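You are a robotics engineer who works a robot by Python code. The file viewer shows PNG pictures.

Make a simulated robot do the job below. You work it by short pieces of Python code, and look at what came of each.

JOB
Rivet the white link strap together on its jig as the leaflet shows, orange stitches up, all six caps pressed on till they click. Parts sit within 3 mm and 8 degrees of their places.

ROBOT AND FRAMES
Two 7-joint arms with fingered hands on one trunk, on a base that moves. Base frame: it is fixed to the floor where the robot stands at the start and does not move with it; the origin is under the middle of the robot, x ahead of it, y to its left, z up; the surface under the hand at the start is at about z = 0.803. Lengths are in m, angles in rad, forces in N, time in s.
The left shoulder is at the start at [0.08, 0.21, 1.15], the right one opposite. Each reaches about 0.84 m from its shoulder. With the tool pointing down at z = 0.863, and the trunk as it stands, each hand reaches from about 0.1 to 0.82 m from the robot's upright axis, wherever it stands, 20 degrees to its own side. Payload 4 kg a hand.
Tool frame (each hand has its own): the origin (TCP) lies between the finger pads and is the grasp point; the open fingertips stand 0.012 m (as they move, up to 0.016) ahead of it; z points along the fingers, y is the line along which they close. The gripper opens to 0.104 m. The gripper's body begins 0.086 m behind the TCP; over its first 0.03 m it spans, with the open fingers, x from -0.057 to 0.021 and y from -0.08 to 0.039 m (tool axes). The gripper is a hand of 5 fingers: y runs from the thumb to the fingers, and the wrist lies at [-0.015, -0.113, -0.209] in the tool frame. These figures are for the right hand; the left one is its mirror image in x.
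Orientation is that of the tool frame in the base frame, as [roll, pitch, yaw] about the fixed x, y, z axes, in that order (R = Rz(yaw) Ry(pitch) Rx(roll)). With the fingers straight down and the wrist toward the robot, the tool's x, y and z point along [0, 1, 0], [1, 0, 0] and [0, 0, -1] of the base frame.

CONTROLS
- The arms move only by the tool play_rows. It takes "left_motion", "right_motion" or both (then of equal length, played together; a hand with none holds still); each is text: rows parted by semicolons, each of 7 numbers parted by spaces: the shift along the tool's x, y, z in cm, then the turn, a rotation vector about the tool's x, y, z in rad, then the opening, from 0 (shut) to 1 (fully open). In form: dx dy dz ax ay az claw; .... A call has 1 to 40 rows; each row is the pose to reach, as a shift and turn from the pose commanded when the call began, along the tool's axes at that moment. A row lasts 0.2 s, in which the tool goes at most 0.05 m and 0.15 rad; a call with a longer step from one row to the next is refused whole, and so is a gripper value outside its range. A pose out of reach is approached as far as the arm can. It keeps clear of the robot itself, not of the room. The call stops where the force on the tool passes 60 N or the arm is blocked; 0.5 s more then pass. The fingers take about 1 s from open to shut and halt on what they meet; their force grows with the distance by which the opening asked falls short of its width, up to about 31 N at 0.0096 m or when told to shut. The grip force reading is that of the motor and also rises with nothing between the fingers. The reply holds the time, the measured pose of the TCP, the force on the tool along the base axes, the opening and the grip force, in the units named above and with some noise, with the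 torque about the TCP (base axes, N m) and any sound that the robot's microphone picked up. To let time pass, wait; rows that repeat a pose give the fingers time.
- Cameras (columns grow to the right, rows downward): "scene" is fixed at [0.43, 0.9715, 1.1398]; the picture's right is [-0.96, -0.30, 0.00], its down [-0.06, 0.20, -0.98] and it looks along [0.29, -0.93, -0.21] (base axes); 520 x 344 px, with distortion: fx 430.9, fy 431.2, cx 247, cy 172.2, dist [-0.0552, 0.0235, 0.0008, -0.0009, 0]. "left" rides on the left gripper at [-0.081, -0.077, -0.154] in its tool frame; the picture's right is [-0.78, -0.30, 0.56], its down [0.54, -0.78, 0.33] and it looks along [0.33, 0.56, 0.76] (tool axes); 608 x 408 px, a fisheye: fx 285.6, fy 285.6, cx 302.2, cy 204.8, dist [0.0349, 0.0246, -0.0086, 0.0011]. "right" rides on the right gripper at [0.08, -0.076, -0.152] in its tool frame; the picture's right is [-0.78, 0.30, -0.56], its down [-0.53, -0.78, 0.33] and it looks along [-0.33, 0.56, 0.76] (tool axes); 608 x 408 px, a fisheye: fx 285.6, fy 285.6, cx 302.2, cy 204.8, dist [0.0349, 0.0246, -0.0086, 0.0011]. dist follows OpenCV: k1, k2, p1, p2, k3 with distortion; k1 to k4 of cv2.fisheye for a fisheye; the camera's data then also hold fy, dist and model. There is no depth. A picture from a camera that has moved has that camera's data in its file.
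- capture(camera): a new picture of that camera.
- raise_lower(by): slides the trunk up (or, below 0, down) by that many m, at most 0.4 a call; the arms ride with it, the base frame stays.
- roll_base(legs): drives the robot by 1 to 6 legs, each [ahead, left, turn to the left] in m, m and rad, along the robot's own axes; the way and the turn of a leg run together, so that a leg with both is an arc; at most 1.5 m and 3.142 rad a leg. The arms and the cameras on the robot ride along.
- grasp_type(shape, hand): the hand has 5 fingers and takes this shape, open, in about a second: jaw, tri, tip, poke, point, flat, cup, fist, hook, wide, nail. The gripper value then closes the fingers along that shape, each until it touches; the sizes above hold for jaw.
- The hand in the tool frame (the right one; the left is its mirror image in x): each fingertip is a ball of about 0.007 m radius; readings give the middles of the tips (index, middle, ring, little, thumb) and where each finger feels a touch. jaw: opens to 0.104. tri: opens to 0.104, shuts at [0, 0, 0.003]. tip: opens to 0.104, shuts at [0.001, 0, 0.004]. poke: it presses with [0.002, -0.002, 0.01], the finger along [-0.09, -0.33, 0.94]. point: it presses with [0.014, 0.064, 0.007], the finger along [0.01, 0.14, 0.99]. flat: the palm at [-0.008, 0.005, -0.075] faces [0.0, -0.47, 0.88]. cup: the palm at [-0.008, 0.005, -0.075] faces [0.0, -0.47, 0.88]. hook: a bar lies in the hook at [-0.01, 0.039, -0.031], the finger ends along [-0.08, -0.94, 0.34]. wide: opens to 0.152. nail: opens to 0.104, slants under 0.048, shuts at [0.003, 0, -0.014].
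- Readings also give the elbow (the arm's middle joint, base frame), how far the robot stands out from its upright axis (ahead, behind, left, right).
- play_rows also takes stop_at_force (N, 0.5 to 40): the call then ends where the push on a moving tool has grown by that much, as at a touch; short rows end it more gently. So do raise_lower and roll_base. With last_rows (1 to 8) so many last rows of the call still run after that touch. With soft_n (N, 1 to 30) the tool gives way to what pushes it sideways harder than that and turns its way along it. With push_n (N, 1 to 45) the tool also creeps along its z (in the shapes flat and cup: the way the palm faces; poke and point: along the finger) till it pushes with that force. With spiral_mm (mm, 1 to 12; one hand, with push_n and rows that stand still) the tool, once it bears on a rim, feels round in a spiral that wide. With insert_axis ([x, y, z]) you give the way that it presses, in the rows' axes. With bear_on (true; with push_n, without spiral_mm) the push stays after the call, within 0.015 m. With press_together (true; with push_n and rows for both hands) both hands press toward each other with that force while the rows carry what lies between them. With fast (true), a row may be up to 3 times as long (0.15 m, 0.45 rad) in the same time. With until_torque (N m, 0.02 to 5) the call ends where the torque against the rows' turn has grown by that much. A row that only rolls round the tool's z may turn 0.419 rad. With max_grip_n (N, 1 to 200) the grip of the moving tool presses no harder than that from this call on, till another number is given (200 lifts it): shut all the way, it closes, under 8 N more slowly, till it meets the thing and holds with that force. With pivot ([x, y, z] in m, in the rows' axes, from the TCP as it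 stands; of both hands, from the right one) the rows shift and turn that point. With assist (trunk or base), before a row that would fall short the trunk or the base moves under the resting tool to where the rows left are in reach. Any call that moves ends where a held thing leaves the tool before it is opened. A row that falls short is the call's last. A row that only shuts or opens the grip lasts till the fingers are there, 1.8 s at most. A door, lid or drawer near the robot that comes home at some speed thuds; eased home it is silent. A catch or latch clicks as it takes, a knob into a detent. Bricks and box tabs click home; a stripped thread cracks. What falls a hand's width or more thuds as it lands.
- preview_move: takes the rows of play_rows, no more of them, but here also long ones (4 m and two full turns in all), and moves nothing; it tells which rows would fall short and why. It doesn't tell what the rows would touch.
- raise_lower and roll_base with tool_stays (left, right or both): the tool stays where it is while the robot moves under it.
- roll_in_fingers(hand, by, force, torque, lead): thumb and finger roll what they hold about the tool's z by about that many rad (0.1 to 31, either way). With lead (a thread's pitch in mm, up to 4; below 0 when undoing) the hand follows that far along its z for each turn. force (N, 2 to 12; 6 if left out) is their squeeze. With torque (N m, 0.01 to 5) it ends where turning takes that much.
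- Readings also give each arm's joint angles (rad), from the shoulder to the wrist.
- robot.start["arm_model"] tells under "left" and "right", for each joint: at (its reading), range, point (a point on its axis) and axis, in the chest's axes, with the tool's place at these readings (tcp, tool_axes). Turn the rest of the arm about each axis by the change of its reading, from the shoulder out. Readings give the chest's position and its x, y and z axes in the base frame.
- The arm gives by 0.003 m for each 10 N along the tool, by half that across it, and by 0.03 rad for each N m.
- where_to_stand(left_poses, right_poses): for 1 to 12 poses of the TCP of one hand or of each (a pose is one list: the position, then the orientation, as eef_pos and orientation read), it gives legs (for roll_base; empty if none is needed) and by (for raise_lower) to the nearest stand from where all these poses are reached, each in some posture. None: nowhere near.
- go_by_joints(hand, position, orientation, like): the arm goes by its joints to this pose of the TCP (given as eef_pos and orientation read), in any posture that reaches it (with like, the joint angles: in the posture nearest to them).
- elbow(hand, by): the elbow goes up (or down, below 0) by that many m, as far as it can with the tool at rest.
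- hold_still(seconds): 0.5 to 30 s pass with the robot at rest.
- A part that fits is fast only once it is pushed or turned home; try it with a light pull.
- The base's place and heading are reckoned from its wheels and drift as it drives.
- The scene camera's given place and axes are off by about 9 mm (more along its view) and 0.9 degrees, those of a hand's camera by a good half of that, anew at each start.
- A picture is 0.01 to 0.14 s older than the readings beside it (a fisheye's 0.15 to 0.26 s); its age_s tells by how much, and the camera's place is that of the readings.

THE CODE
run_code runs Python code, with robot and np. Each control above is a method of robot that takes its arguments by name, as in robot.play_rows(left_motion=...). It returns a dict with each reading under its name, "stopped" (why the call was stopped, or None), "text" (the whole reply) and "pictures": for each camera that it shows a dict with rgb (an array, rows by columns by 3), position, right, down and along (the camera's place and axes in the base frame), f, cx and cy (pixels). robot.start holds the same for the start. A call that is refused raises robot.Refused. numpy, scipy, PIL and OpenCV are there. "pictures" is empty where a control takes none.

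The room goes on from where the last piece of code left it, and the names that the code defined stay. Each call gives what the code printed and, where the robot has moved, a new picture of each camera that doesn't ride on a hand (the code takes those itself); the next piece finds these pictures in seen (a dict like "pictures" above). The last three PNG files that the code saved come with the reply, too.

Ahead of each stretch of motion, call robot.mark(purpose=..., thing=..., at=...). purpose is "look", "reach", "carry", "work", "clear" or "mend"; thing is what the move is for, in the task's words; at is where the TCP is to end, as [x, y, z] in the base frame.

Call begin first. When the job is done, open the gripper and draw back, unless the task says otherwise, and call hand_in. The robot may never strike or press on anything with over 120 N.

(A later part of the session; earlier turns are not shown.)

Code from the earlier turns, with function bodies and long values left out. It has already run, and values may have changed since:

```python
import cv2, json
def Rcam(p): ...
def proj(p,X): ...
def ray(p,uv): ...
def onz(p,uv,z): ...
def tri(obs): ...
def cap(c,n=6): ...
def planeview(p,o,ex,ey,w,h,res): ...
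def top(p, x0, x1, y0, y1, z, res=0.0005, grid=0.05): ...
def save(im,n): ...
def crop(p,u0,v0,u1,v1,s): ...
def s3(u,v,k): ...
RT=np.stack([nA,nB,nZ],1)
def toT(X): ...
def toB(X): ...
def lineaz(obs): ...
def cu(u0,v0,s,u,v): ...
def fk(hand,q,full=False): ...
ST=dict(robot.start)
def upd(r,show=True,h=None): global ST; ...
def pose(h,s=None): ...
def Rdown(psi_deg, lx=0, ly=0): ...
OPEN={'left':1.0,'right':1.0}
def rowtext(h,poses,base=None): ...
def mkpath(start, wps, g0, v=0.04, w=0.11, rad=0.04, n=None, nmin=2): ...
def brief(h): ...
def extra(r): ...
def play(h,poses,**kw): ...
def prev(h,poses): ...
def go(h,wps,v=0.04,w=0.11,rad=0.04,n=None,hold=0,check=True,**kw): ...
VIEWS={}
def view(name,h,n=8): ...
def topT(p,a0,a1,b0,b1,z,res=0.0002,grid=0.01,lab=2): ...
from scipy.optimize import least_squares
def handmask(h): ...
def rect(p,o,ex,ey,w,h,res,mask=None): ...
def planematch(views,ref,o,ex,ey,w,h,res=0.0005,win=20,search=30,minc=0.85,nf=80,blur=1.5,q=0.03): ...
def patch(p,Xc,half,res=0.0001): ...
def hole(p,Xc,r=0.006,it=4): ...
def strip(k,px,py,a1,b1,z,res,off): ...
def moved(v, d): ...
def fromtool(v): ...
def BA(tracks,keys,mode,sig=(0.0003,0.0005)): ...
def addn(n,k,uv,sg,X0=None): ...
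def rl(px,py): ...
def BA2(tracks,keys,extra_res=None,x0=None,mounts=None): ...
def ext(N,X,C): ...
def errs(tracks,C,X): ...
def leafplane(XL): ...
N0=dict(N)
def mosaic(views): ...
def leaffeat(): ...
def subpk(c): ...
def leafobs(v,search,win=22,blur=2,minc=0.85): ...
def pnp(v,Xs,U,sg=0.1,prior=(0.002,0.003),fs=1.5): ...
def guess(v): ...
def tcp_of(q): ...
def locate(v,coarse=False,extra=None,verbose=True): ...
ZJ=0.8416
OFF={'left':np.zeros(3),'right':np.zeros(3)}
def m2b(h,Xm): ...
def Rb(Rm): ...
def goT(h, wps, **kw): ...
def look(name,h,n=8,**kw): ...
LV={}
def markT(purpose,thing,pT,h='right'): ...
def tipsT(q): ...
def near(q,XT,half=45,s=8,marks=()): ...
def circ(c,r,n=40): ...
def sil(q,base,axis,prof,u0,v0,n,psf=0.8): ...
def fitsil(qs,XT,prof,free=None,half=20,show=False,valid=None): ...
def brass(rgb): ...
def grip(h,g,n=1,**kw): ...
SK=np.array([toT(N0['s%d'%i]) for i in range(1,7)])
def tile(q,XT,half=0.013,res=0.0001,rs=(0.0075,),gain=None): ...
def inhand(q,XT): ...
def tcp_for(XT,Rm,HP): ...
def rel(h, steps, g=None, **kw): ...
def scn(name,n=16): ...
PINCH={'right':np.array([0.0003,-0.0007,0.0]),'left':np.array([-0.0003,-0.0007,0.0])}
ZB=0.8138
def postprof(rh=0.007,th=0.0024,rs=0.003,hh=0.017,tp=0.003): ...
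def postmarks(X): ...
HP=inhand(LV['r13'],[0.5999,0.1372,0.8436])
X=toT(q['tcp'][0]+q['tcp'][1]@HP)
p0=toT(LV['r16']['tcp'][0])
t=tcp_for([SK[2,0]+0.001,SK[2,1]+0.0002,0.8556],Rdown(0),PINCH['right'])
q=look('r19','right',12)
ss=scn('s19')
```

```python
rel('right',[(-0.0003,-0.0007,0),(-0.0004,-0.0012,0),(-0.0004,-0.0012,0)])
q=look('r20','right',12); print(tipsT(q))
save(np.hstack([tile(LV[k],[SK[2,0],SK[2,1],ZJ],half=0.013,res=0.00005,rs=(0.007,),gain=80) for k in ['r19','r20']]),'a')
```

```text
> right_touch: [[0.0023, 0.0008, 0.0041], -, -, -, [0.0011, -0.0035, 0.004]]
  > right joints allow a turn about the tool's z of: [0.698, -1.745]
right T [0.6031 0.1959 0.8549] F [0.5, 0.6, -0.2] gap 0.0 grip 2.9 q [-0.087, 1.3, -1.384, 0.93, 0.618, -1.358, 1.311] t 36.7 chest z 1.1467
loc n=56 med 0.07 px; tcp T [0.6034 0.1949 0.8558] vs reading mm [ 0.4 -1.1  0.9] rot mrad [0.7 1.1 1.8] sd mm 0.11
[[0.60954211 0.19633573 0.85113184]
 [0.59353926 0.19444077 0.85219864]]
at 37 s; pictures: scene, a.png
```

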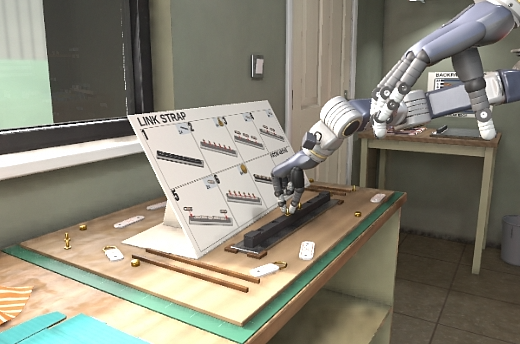

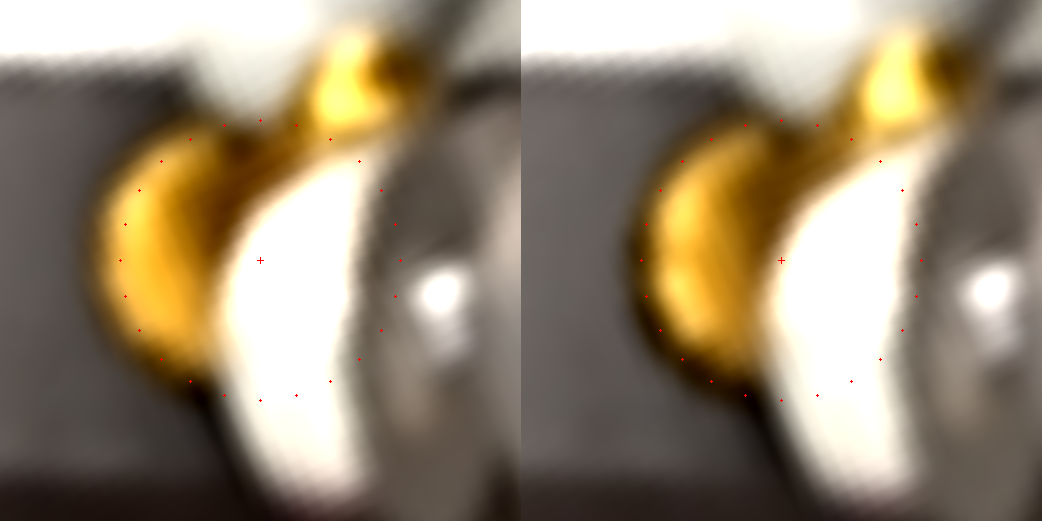

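```python
g3=toT(onz(LV['r0'],s3(370,422,2),ZB+0.002)); g4=toT(onz(LV['r0'],s3(418,536,2),ZB+0.002)); g3[2]=g4[2]=ZB
P3=fitsil([LV['r0'],LV['r1']],g3,postprof()); P4=fitsil([LV['r0']],g4,postprof()); print(P3,P4)
p0=toT(LV['r20']['tcp'][0]); markT('clear','first post',p0+[0,0,0.02]); r=grip('right',0.17)
t=tcp_for([P3[0],P3[1],0.853],Rdown(0),PINCH['right'])
markT('reach','third post',t-[0,0,0.024])
goT('right',[(p0+[0,0,0.04],Rdown(0),0.17),(t+[0,0,0.045],None,0.17),(t,None,0.17)],v=0.04,rad=0.022,hold=1)
q=look('r21','right'); print(tipsT(q))
P3=fitsil(q,P3,postprof()); print(P3)
save(near(q,P3,marks=postmarks(P3)+[tipsT(q)],half=36,s=12),'a')
ss=scn('s21'); save(near(ss,(SK[2]+SK[3])/2+[0,0,0.004],marks=postmarks(SK[2]-[0,0,0.0024])+postmarks(SK[3]-[0,0,0.0024]),half=16,s=28),'b')
save(crop(q,0,0,608,408,2),'c')
```

```text
[ 0.6119374  -0.10336189  0.8138    ] [ 0.57161673 -0.19330849  0.8138    ]
  > left_mean force: [0.17, -0.21, -0.05]
  > right_mean force: [0.03, 0.05, -0.2]
  > right joints allow a turn about the tool's z of: [0.698, -1.745]
right T [0.6031 0.196  0.8549] F [-0.5, 0.1, -0.1] gap 0.018 grip 0.1 q [-0.089, 1.3, -1.384, 0.929, 0.618, -1.358, 1.311] t 38.2 chest z 1.1467
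[[0.0006, 0.0159, 0.0042], [0.0001, -0.0176, 0.003]]
  > right joints allow a turn about the tool's z of: [2.443, -2.618]
right T [ 0.6122 -0.1022  0.8496] F [0.7, -0.1, -0.3] gap 0.018 grip 0.1 q [0.901, 1.145, -1.492, 1.611, 0.63, -1.264, 0.969] t 41.9 chest z 1.1526
loc n=28 med 0.10 px; tcp T [ 0.6141 -0.1025  0.8512] vs reading mm [ 2.  -0.3  1.6] rot mrad [1.1 0.3 0.9] sd mm 0.28
[[ 0.63002774 -0.10175437  0.84698625]
 [ 0.59673862 -0.10285939  0.8482447 ]]
[ 0.61226768 -0.10358853  0.8138    ]
crop origin 236 226 scale 12
crop origin 277 193 scale 28
at 42 s; pictures: scene, a.png, b.png, c.png
```

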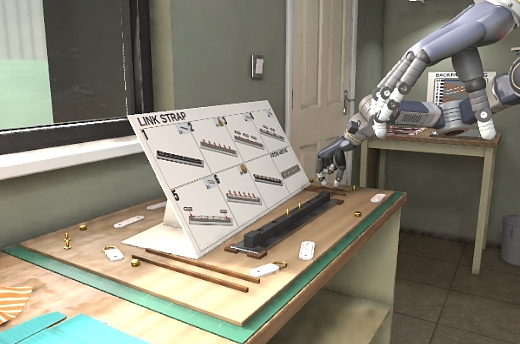

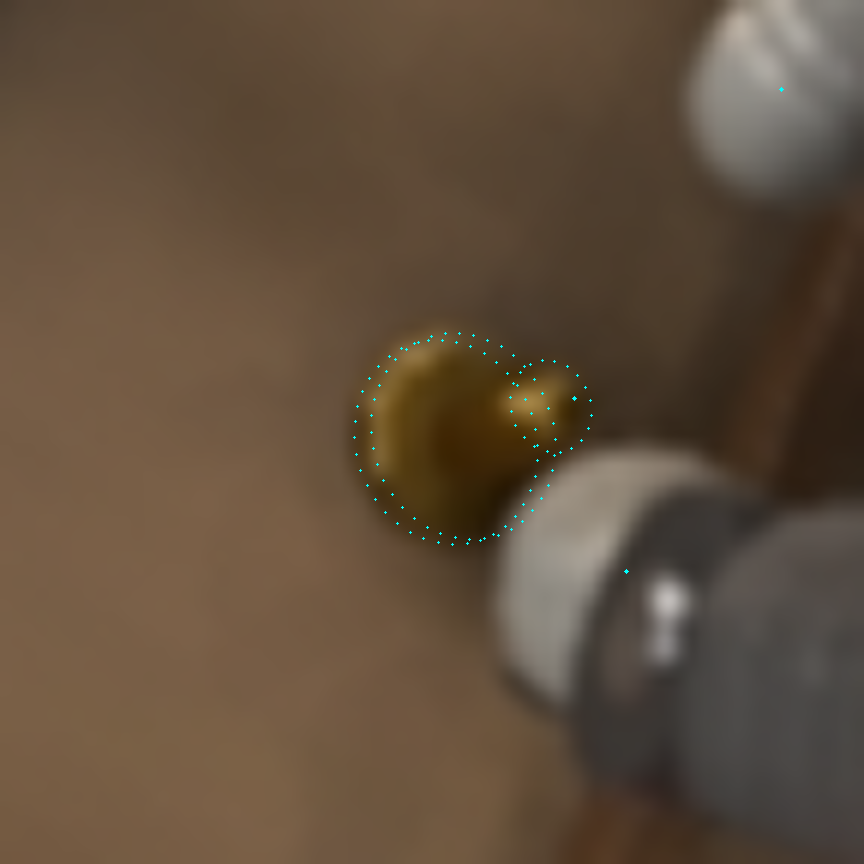

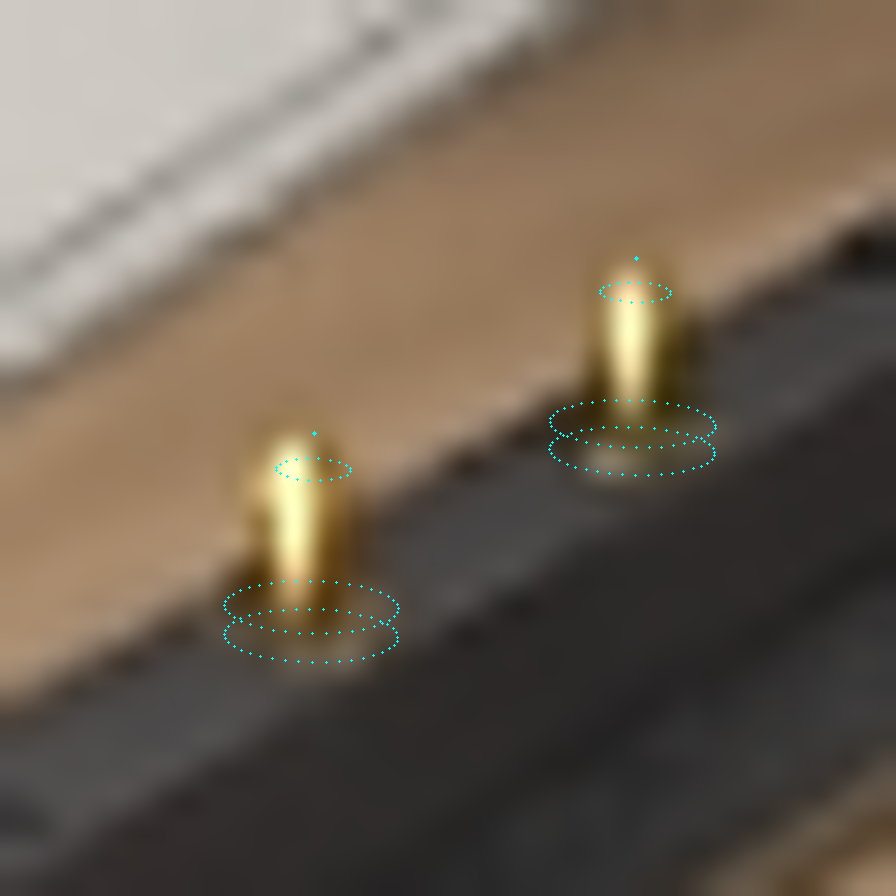

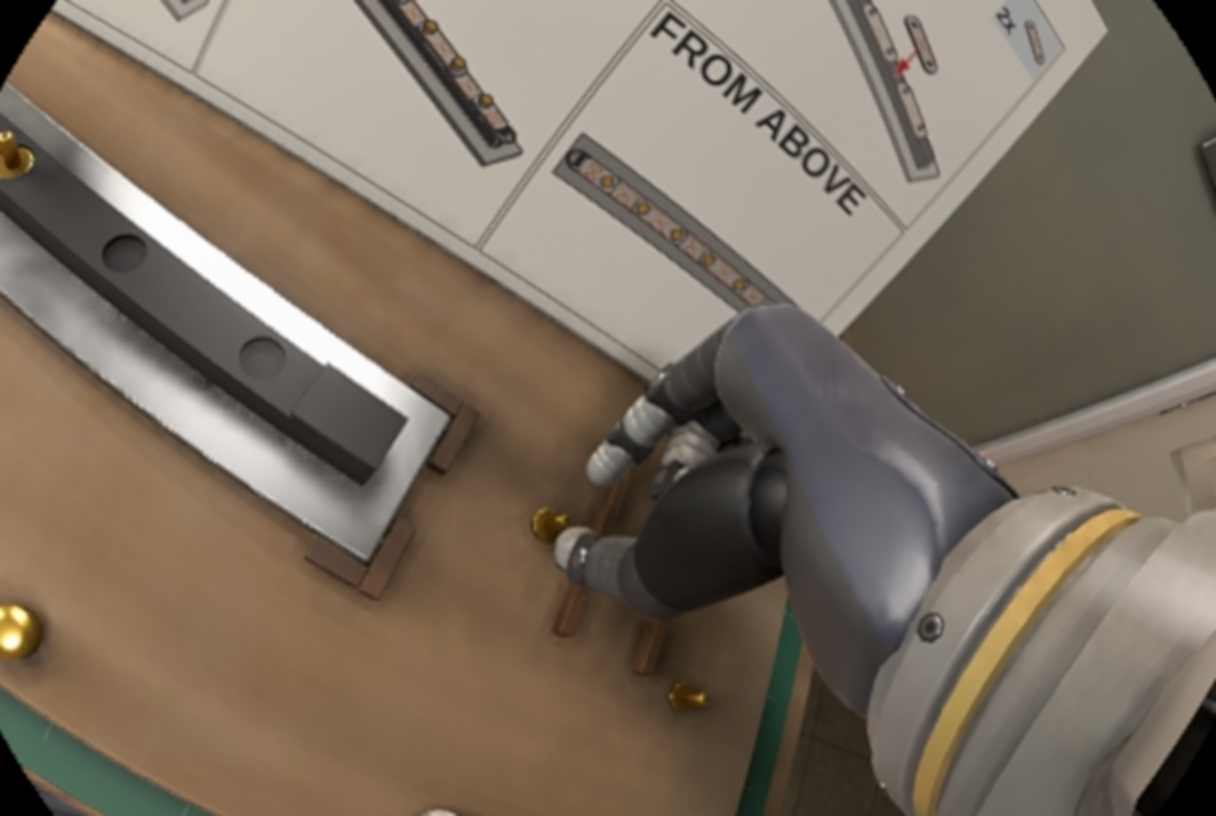

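```python
CNT=[22]
def nm(h): CNT[0]+=1; return h[0]+str(CNT[0])
def pick_post(h,PX,Rm,z=0.8292,tol=0.0011,**lk):
    t=tcp_for([PX[0],PX[1],z],Rm,PINCH[h])
    goT(h,[(t,Rm,OPEN[h])],v=0.012,hold=1)
    q=look(nm(h),h,**lk); X=fitsil(q,PX,postprof()); t=tcp_for([X[0],X[1],z],Rm,PINCH[h]); e=t-toT(q['tcp'][0]); print('post',X,'err mm',(e*1000).round(1))
    im=near(q,X+[0,0,0.007],marks=postmarks(X)+[tipsT(q)],half=26,s=13)
    if np.linalg.norm(e[:2])>tol or abs(e[2])>0.0012 or np.linalg.norm(X-PX)>0.002:
        save(im,'a'); return None,e
    grip(h,0,max_grip_n=5); q2=look(nm(h),h,**lk)
    save(np.hstack([im,near(q2,X+[0,0,0.007],marks=postmarks(X),half=26,s=13)]),'a')
    return q2,X
q,X=pick_post('right',P3,Rdown(0))
```

```text
> right joints allow a turn about the tool's z of: [2.443, -2.443]
right T [ 0.6122 -0.1039  0.8289] F [0.1, 0.1, 0.4] gap 0.018 grip 0.1 q [0.908, 1.1, -1.522, 1.588, 0.581, -1.229, 0.977] t 43.4 chest z 1.1526
loc n=23 med 0.08 px; tcp T [ 0.6128 -0.1027  0.8302] vs reading mm [0.6 1.2 1.3] rot mrad [-1.2 -1.  -2.2] sd mm 0.32
post [ 0.612058   -0.10374744  0.8138    ] err mm [-0.1 -1.4 -1. ]
crop origin 265 228 scale 13
at 43 s; pictures: scene, a.png
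```

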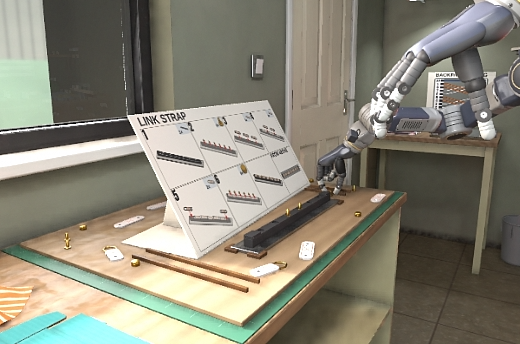

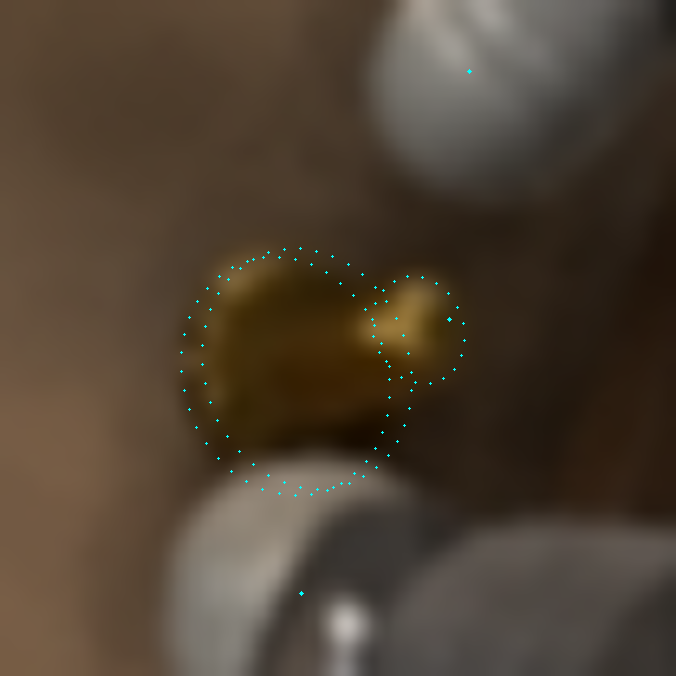

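```python
def close_with(h,e,gain=0.8,**kw):
    d=np.array(e)*gain
    steps=[(*d,OPEN[h]),(*d,0),(*d,0)] if np.linalg.norm(e)>0.0007 else [(0,0,0,0)]
    if len(steps)==3: steps=steps[:2]
    r=rel(h,steps,**kw); print(np.array(ST[h+'_fingertips'])[[0,4]].tolist()); return r
def touchmid(h):
    import re
    ln=[l for l in ST['text'].split('\n') if l.startswith(h+'_touch')]
    if not ln: return None
    a=np.array([[float(x) for x in m.split(',')] for m in re.findall(r'\[([-0-9.e]+, [-0-9.e]+, [-0-9.e]+)\]',ln[0])])
    return a
P3=np.array([0.6121,-0.1037,ZB])
close_with('right',X,max_grip_n=5)
q=look(nm('right'),'right'); HP=inhand(q,P3); print(HP,touchmid('right'))
save(near(q,P3+[0,0,0.007],marks=postmarks(P3),half=26,s=13),'a')
```

```text
> right_touch: [[0.0017, 0.0034, 0.004], -, -, -, [0.0009, -0.0012, 0.0031]]
  > right joints allow a turn about the tool's z of: [2.443, -2.443]
right T [ 0.6127 -0.104   0.827 ] F [-0.7, -0.4, -0.4] gap 0.0029 grip 5.2 q [0.909, 1.098, -1.522, 1.587, 0.579, -1.227, 0.976] t 45.1 chest z 1.1526
[[0.0007, 0.008, 0.0042], [0.0, -0.0083, 0.0019]]
loc n=23 med 0.10 px; tcp T [ 0.6131 -0.1038  0.829 ] vs reading mm [0.4 0.1 2. ] rot mrad [-1.5 -1.8 -2.2] sd mm 0.33
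[ 0.00010637 -0.00096318  0.01523601] [[ 0.0017  0.0034  0.004 ]
 [ 0.0009 -0.0012  0.0031]]
crop origin 264 227 scale 13
at 45 s; pictures: scene, a.png
```

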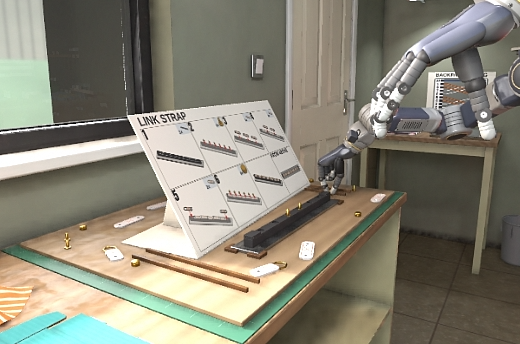

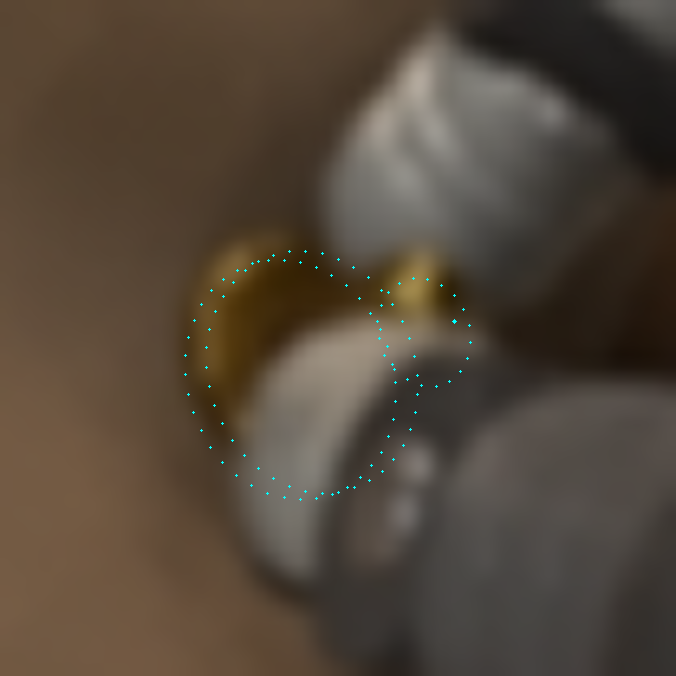

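```python
HP=HP+np.array([0.0006,0.0012,0]); 
def carry_post(h,q,i,HP,Rm,name,zup=0.05):
    t=tcp_for([SK[i,0],SK[i,1],ZJ+0.002],Rm,HP); p0=toT(q['tcp'][0])
    markT('carry',name,t-[0,0,0.0045],h)
    goT(h,[(p0+[0,0,zup+0.01],Rm,0),(t+[0,0,0.03],None,0),(t,None,0)],v=0.034,rad=0.022,hold=2)
    return check_post(h,i,HP)
def check_post(h,i,HP,n=16):
    q=look(nm(h),h,n); X=toT(q['tcp'][0]+q['tcp'][1]@HP); print('post base - recess, mm',((X-SK[i])*1000).round(2),touchmid(h))
    z=max(X[2]+0.001,ZJ)
    im=tile(q,[SK[i,0],SK[i,1],z],half=0.013,res=0.00004,rs=(0.007,),gain=75)
    im2=tile(q,[X[0],X[1],z],half=0.013,res=0.00004,rs=(0.007,),gain=75)
    save(np.hstack([im,im2]),'a'); return q,X
q,X=carry_post('right',q,4,HP,Rdown(0),'third post to recess 5')
save(np.hstack([tile(q,SK[i],half=0.013,res=0.00005,rs=(0.007,)) for i in [2,3]]),'b')
ss=scn('s22'); save(near(ss,X+[0,0,0.004],marks=postmarks(X)+[circ(SK[4],0.0075)],half=14,s=30),'c')
```

```text
> left_mean force: [0.03, -0.12, -0.26]
  > right_mean force: [-0.25, 0.15, -0.24]
  > right_touch: [[0.002, 0.0033, 0.0045], -, -, -, [0.0011, -0.002, 0.0033]]
  > right joints allow a turn about the tool's z of: [1.571, -2.269]
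right T [0.5989 0.0766 0.8581] F [0.4, 1.6, -0.1] gap 0.0025 grip 4.6 q [0.332, 1.213, -1.429, 1.379, 0.569, -1.431, 1.276] t 48.0 chest z 1.1491
loc n=59 med 0.05 px; tcp T [0.5982 0.0755 0.8587] vs reading mm [-0.7 -1.1  0.6] rot mrad [-0.5 -1.4 -0.2] sd mm 0.10
post base - recess, mm [ 0.29 -0.69  1.77] [[ 0.002   0.0033  0.0045]
 [ 0.0011 -0.002   0.0033]]
crop origin 295 185 scale 30
at 48 s; pictures: scene, a.png, b.png, c.png
```

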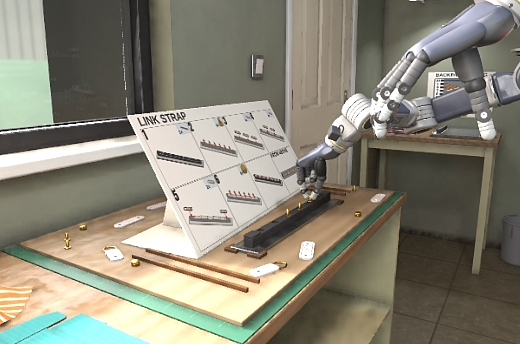

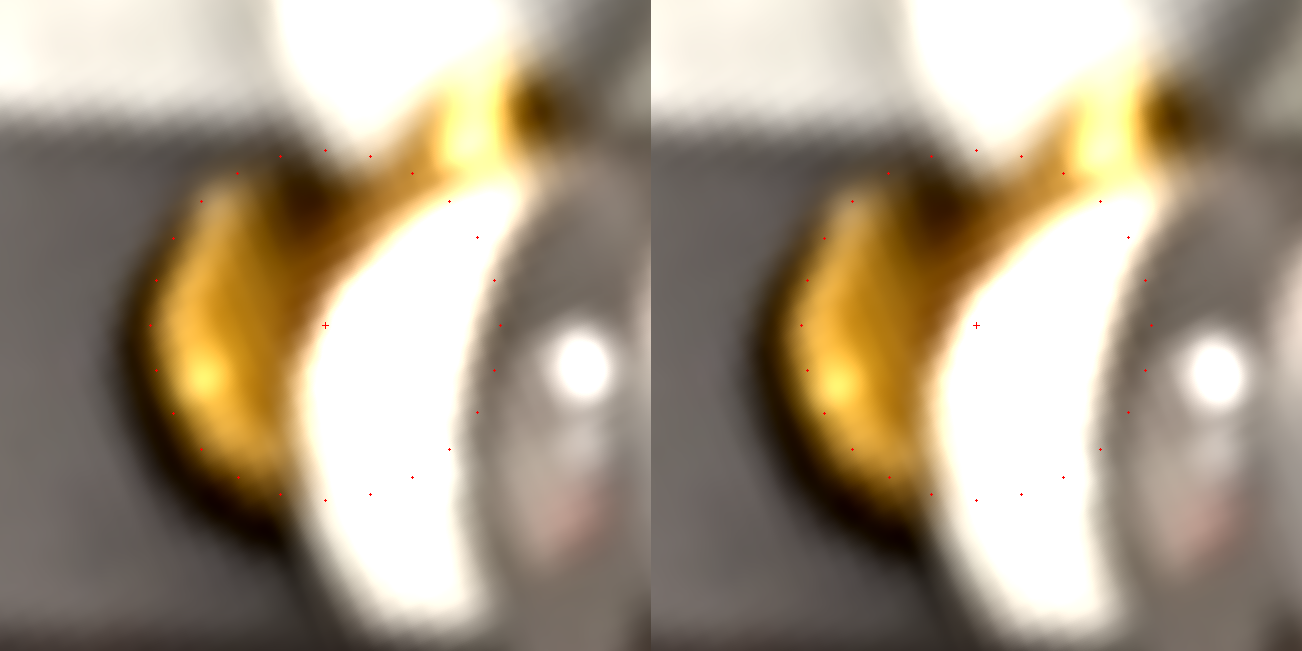

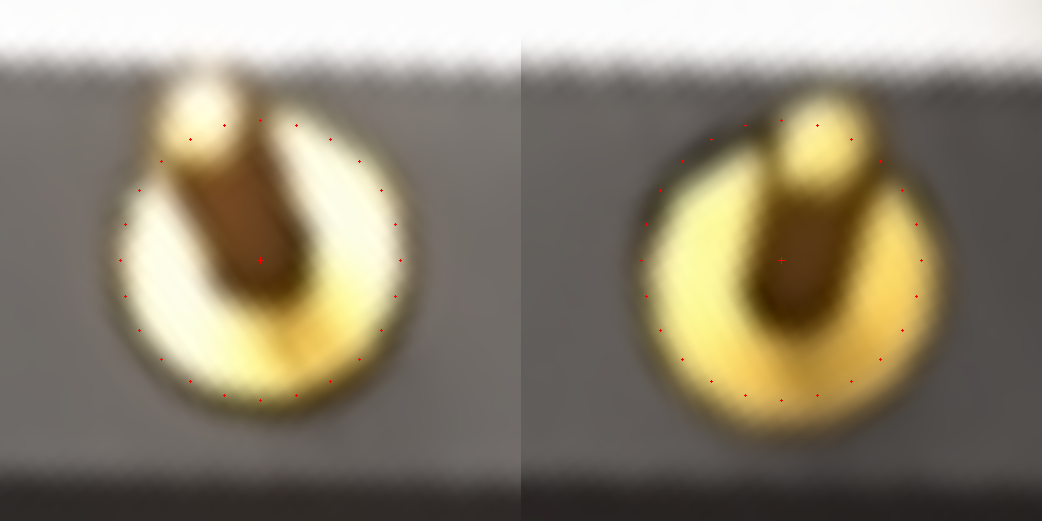

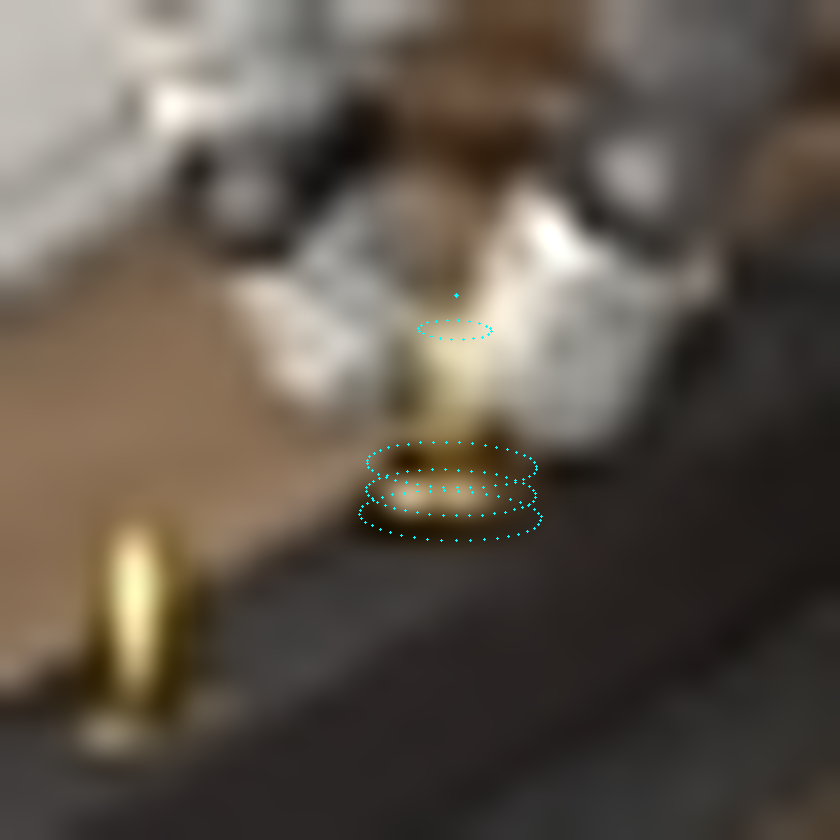

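```python
def headfit(q,XT,r0=0.00685,show=True):
    # fit the head's upper edge on the side that the camera sees; XT is the guessed centre of its top face
    X=np.array(XT,float); sgn=1 if q['hand']=='right' else -1
    ex_=toT(q['tcp'][1][:,0])*sgn; ey_=toT(q['tcp'][1][:,1]); ex_[2]=0; ey_[2]=0; ex_/=np.linalg.norm(ex_); ey_/=np.linalg.norm(ey_)
    img=(q['rgbf'][...,0]+q['rgbf'][...,1])/2-q['rgbf'][...,2]; img=(0.5*img+0.5*q['rgbf'][...,0]).astype(np.float32)
    for it in range(3):
        E=[];Wt=[]
        for a in np.radians(np.arange(-52,53,6)):
            d=np.cos(a)*ex_+np.sin(a)*ey_; rr=np.arange(0.004,0.0095,0.0001); uv=proj(q,(X+rr[:,None]*d)@RT.T).astype(np.float32)
            pr=cv2.remap(img,uv[None,:,0],uv[None,:,1],cv2.INTER_CUBIC)[0]; pr=cv2.GaussianBlur(pr[None],(0,0),3)[0]; g=-np.gradient(pr); k=g[8:-4].argmax()+8
            E.append(X+rr[k]*d); Wt.append(g[k])
        E=np.array(E); Wt=np.sqrt(np.clip(np.array(Wt)/np.median(Wt),0.05,1.5))
        s=least_squares(lambda c:Wt*(np.linalg.norm(E[:,:2]-c,axis=1)-r0)*1000,X[:2],loss='soft_l1',f_scale=0.2,x_scale=0.001); X[:2]=s.x
    return X,np.std(s.fun)
for k,i,z in [('r13',3,0.8436),('r14',3,0.842),('r15',3,0.8405),('r16',3,0.8392),('r19',2,0.8392),('r20',2,0.8392),('r7',2,0.847)]:
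    Xh,e=headfit(LV[k],[SK[i,0],SK[i,1],z+0.0024]); print(k,((Xh-SK[i])*1000).round(2),e.round(2))
Xh,e=headfit(q,X+[0,0,0.0024]); print('now',((Xh-SK[4])*1000).round(2),e.round(2))
```

```text
r13 [0.66 1.08 4.34] 0.21
r14 [-0.6   0.07  2.74] 0.21
r15 [-0.14  1.49  1.24] 0.17
r16 [-0.01 -0.7  -0.06] 0.08
r19 [ 0.51  0.73 -0.05] 0.13
r20 [ 0.34 -0.44 -0.05] 0.06
r7 [-2.35  0.33  7.75] 0.21
now [-0.8   0.35  4.17] 0.17
at 48 s; pictures: none, as the robot has not moved
```

```python
def check_post(h,i,HP,n=16,zmin=ZJ-0.0024):
    q=look(nm(h),h,n); X=toT(q['tcp'][0]+q['tcp'][1]@HP); Xg=X.copy(); Xg[2]=max(Xg[2],zmin)
    Xh,e=headfit(q,Xg+[0,0,0.0024]); off=Xh-SK[i]; off[2]=X[2]-ZJ
    print('carried est',((X-SK[i])*1000).round(2),'seen head off mm',(off*1000).round(2),'fit',e.round(2))
    save(np.hstack([tile(q,[SK[i,0],SK[i,1],Xh[2]],half=0.013,res=0.00005,rs=(0.00685,),gain=75),tile(q,Xh,half=0.013,res=0.00005,rs=(0.00685,),gain=75)]),'a'); return q,off
rel('right',[(0.0004,-0.0002,-0.0004),(0.0007,-0.0003,-0.0008),(0.0007,-0.0003,-0.0008)])
q,off=check_post('right',4,HP)
```

```text
> right_touch: [[0.0018, 0.0025, 0.0043], -, -, -, [0.0015, -0.0015, 0.0029]]
  > right joints allow a turn about the tool's z of: [1.571, -2.269]
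right T [0.5984 0.0759 0.8556] F [0.1, 0.1, -0.6] gap 0.0025 grip 4.8 q [0.333, 1.211, -1.429, 1.375, 0.567, -1.428, 1.274] t 48.6 chest z 1.1491
loc n=58 med 0.05 px; tcp T [0.5989 0.075  0.8582] vs reading mm [ 0.5 -0.9  2.6] rot mrad [-0.2 -1.6 -0.5] sd mm 0.10
carried est [ 0.97 -1.16  1.25] seen head off mm [-0.06 -0.16  1.33] fit 0.16
at 49 s; pictures: scene, a.png
```

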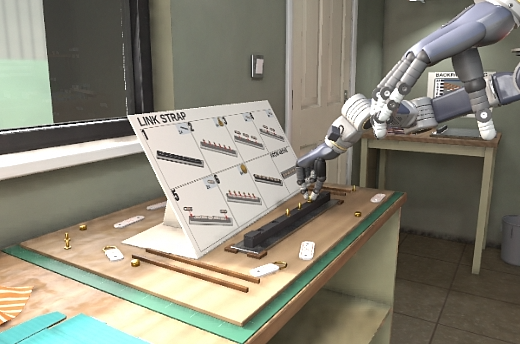

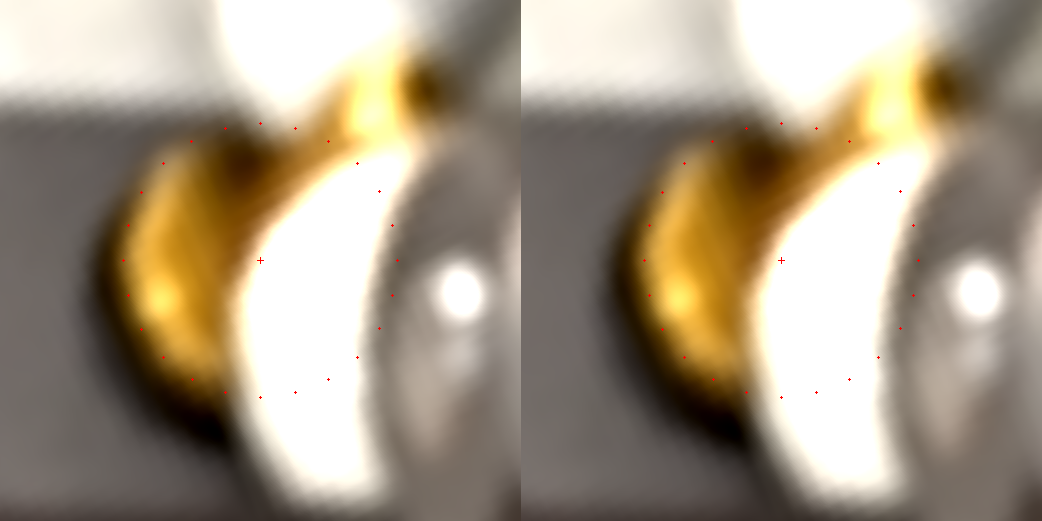

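```python
rel('right',[(0,0,-0.001),(0,0,-0.002),(0,0,-0.003),(0,0,-0.0035),(0,0,-0.0035)])
q,off=check_post('right',4,HP)
```

```text
> right_touch: [[0.0016, 0.0024, 0.0043], -, -, -, [0.0007, -0.0022, 0.0032]]
  > right joints allow a turn about the tool's z of: [1.571, -2.269]
right T [0.5997 0.0757 0.8532] F [-1.2, 0.4, 0.2] gap 0.0025 grip 5.1 q [0.332, 1.204, -1.433, 1.37, 0.562, -1.421, 1.276] t 49.7 chest z 1.1491
loc n=55 med 0.05 px; tcp T [0.5992 0.075  0.854 ] vs reading mm [-0.5 -0.7  0.8] rot mrad [-0.2 -1.3 -0.4] sd mm 0.11
carried est [ 1.32 -1.11 -2.89] seen head off mm [ 0.4  -0.13 -2.81] fit 0.12
at 50 s; pictures: scene, a.png
```

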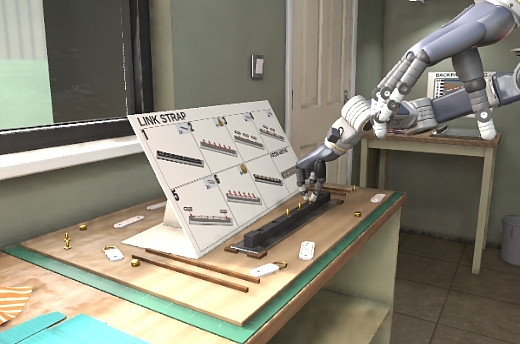

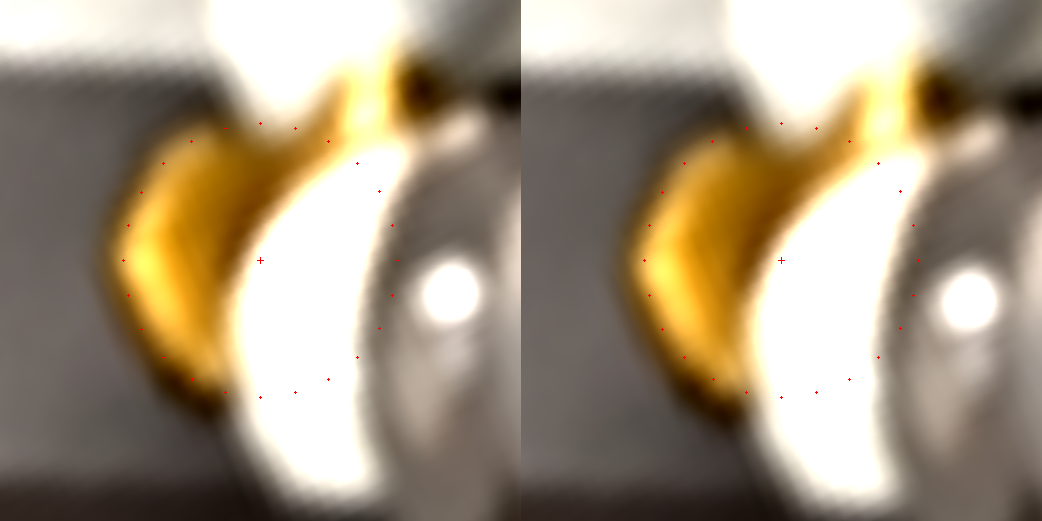

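```python
P4=fitsil([LV['r0'],LV['r21']],P4,postprof()); print(P4)
p0=toT(q['tcp'][0]); markT('clear','third post',p0+[0,0,0.02]); r=grip('right',0.17)
t=tcp_for([P4[0],P4[1],0.853],Rdown(0),PINCH['right'])
markT('reach','fourth post',t-[0,0,0.024])
goT('right',[(p0+[0,0,0.04],Rdown(0),0.17),(t+[0,0,0.04],None,0.17),(t,None,0.17)],v=0.04,rad=0.022,hold=1)
q=look(nm('right'),'right'); print(tipsT(q))
P4=fitsil(q,P4,postprof()); print(P4)
save(near(q,P4,marks=postmarks(P4)+[tipsT(q)],half=36,s=12),'a')
ss=scn('s23'); save(near(ss,SK[3]+[0,0,0.004],marks=sum([postmarks(SK[i]-[0,0,0.0024]) for i in (2,3,4)],[]),half=20,s=24),'b')
save(crop(q,0,0,608,408,2),'c')
```

```text
[ 0.57180524 -0.19401441  0.8138    ]
  > left_mean force: [-0.05, 0.03, 0.03]
  > right_mean force: [-0.44, 0.13, -0.07]
  > right joints allow a turn about the tool's z of: [1.571, -2.269]
right T [0.5999 0.0757 0.8532] F [0.4, -0.6, -1.0] gap 0.0162 grip 0.0 q [0.332, 1.204, -1.433, 1.37, 0.562, -1.421, 1.276] t 51.2 chest z 1.1491
[[-0.0004, 0.0161, 0.0039], [0.0001, -0.0166, 0.0028]]
  > right joints allow a turn about the tool's z of: [2.443, -3.316]
right T [ 0.5714 -0.1941  0.852 ] F [0.4, -0.2, 0.2] gap 0.0162 grip 0.1 q [1.265, 1.107, -1.545, 1.803, 0.675, -1.222, 0.799] t 54.0 chest z 1.1503
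loc n=9 med 0.19 px; tcp T [ 0.5725 -0.1934  0.8551] vs reading mm [1.1 0.7 3.1] rot mrad [-0.8 -1.1  1.2] sd mm 0.66
[[ 0.58862959 -0.19384889  0.85126715]
 [ 0.55592873 -0.19329502  0.85231454]]
[ 0.57172022 -0.19383337  0.8138    ]
crop origin 234 225 scale 12
crop origin 279 186 scale 24
at 54 s; pictures: scene, a.png, b.png, c.png
```

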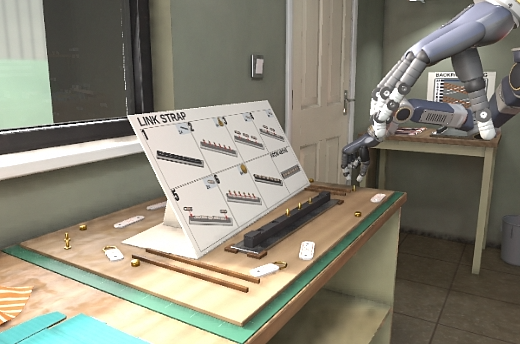

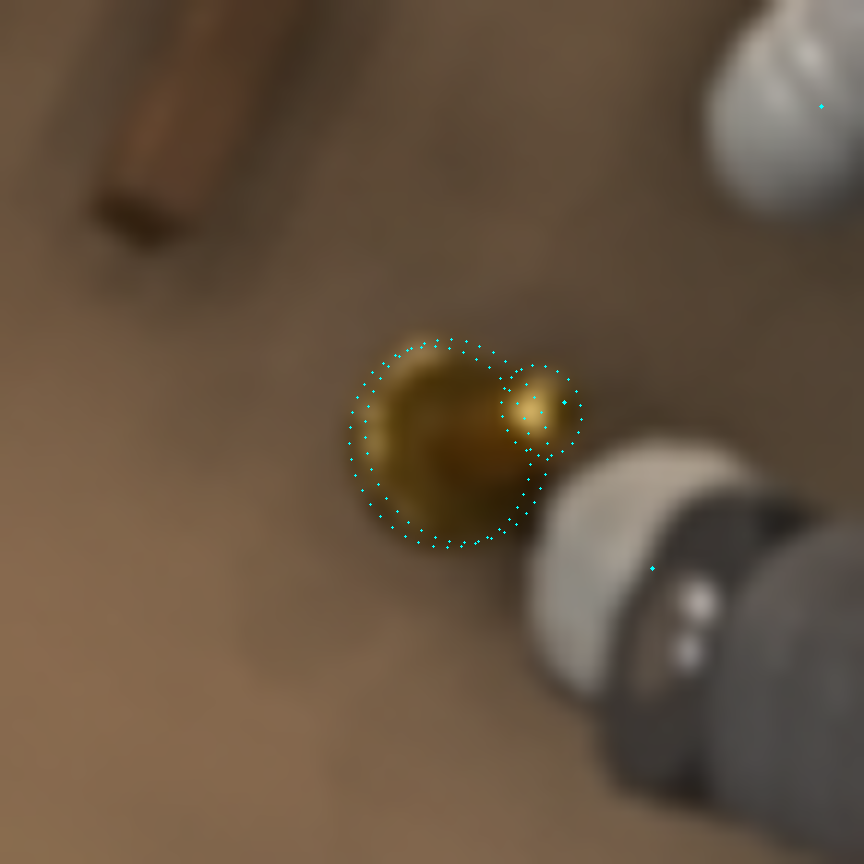

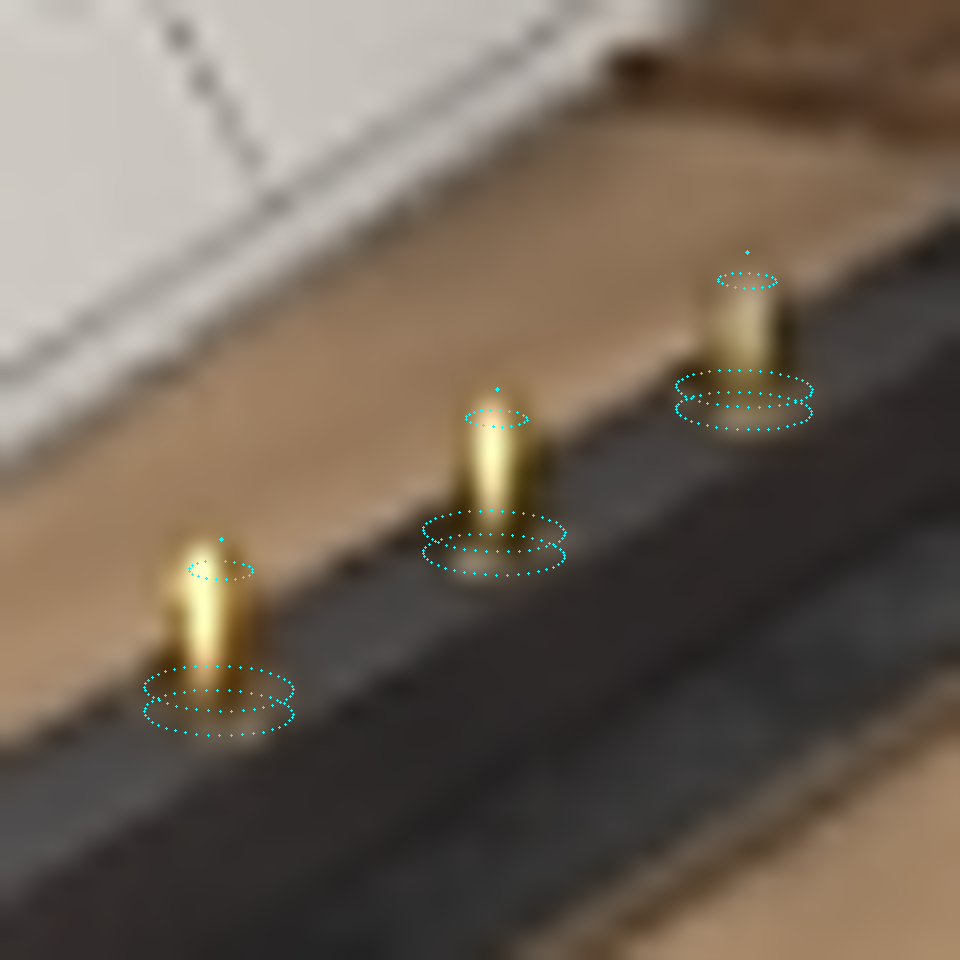

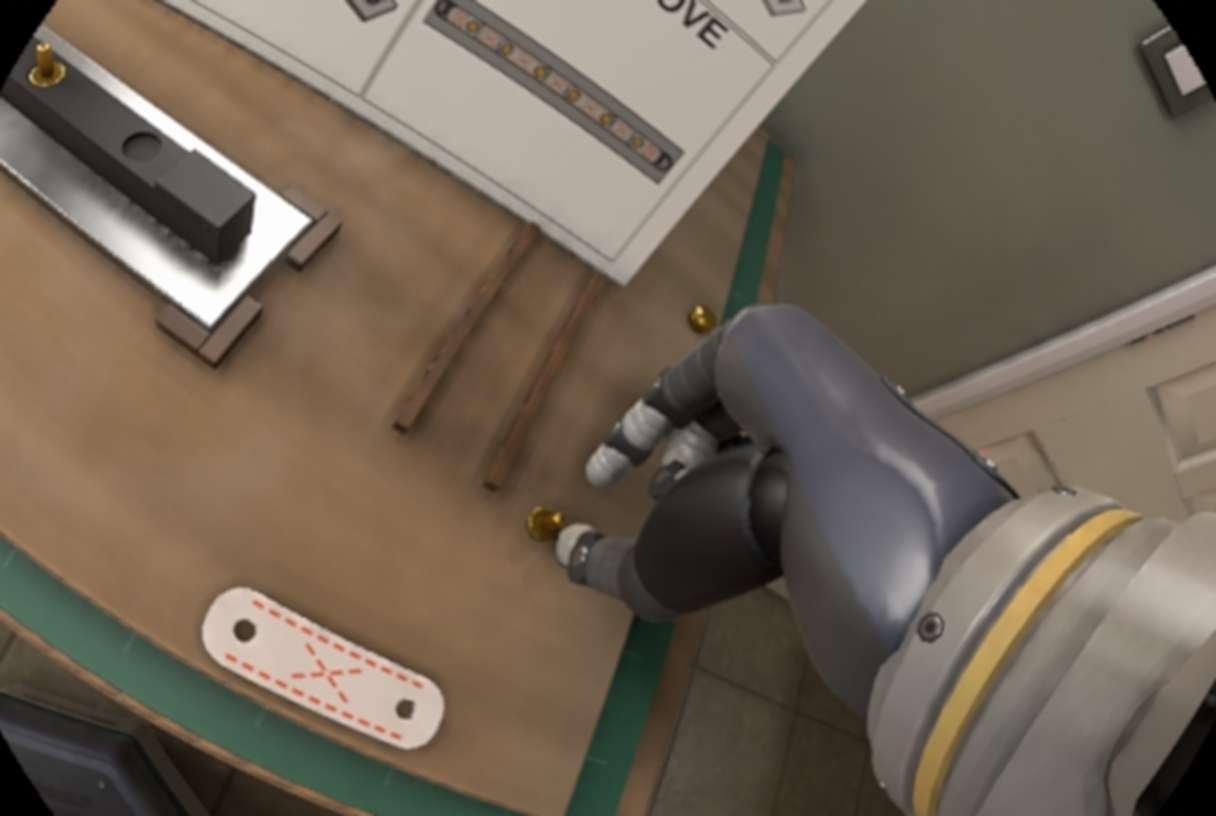

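```python
HOLES={k:N0[k].copy() for k in ['LRh1','LRh2','LFh1','LFh2','T1h']}
for k in HOLES: HOLES[k][2]=0.817
def holes_extra(names,sg=0.25):
    def f(q):
        Xs=[];U=[]; m=handmask(q['hand'])
        for n in names:
            u=proj(q,HOLES[n])
            if not(12<u[0]<596 and 12<u[1]<396) or m[int(u[1])-8:int(u[1])+9,int(u[0])-8:int(u[0])+9].min()==0: continue
            X_,uv,d=hole(q,HOLES[n])
            if 0.005<d<0.008 and np.linalg.norm(X_-HOLES[n])<0.004: Xs.append(HOLES[n]); U.append(uv)
        return np.array(Xs).reshape(-1,3),np.array(U).reshape(-1,2),np.full(len(Xs),sg)
    return f
kq=list(LV)[-1]; EX=holes_extra(['LRh1','LRh2'])
q=locate(VIEWS[kq],extra=EX); OFF['right']=q['off']; P4=fitsil(q,P4,postprof()); print(P4)
def pick_post(h,PX,Rm,z=0.8292,**lk):
    t=tcp_for([PX[0],PX[1],z],Rm,PINCH[h])
    goT(h,[(t,Rm,OPEN[h])],v=0.012,hold=1)
    q=look(nm(h),h,**lk); X=fitsil(q,PX,postprof()); t=tcp_for([X[0],X[1],z],Rm,PINCH[h]); e=t-toT(q['tcp'][0]); print('post',X,'err mm',(e*1000).round(1))
    im=near(q,X+[0,0,0.007],marks=postmarks(X)+[tipsT(q)],half=26,s=13)
    sc=brass(q['rgbf'][int(proj(q,toB(X+[0,0,.003]))[1])-20:,int(proj(q,toB(X+[0,0,.003]))[0])-20:][:40,:40])[15:25,15:25].mean()
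    if np.linalg.norm(e)>0.003 or np.linalg.norm(X-PX)>0.002 or sc<0.4:
        print('not closing',sc); save(im,'a'); return None,X
    close_with(h,e,max_grip_n=5); q2=look(nm(h),h,**lk); print(touchmid(h))
    save(np.hstack([im,near(q2,X+[0,0,0.007],marks=postmarks(X),half=26,s=13)]),'a')
    return q2,X
PINCH['right']=np.array([0.0006,-0.0003,0])
q,X=pick_post('right',P4,Rdown(0),extra=EX)
```

```text
loc n=11 med 0.22 px; tcp T [ 0.5727 -0.1935  0.8552] vs reading mm [1.3 0.6 3.2] rot mrad [-0.8 -0.2  1.4] sd mm 0.35
[ 0.5719079  -0.19388587  0.8138    ]
  > right joints allow a turn about the tool's z of: [2.443, -3.316]
right T [ 0.5703 -0.196   0.8253] F [0.3, -0.1, 0.3] gap 0.0162 grip 0.0 q [1.281, 1.065, -1.611, 1.773, 0.609, -1.162, 0.813] t 55.3 chest z 1.1507
loc n=8 med 0.21 px; tcp T [ 0.5718 -0.195   0.8276] vs reading mm [1.5 1.1 2.3] rot mrad [-0.9 -2.   1.1] sd mm 0.32
post [ 0.57189108 -0.19399923  0.8138    ] err mm [0.3 0.4 1.6]
crop origin 265 225 scale 13
  > right_touch: [[0.001, -0.0006, 0.0042], -, -, -, [-0.0001, -0.0068, 0.0035]]
  > right joints allow a turn about the tool's z of: [2.443, -3.316]
right T [ 0.571  -0.1947  0.8265] F [-0.3, 0.4, 0.2] gap 0.0001 grip 4.5 q [1.281, 1.068, -1.607, 1.777, 0.613, -1.166, 0.812] t 56.8 chest z 1.1506
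[[0.0021, 0.0029, 0.004], [-0.0006, -0.0137, 0.0029]]
loc n=9 med 0.18 px; tcp T [ 0.5718 -0.1941  0.828 ] vs reading mm [0.8 0.6 1.5] rot mrad [-1.6 -1.3  1.1] sd mm 0.31
[[ 0.001  -0.0006  0.0042]
 [-0.0001 -0.0068  0.0035]]
crop origin 266 226 scale 13
at 57 s; pictures: scene, a.png
```

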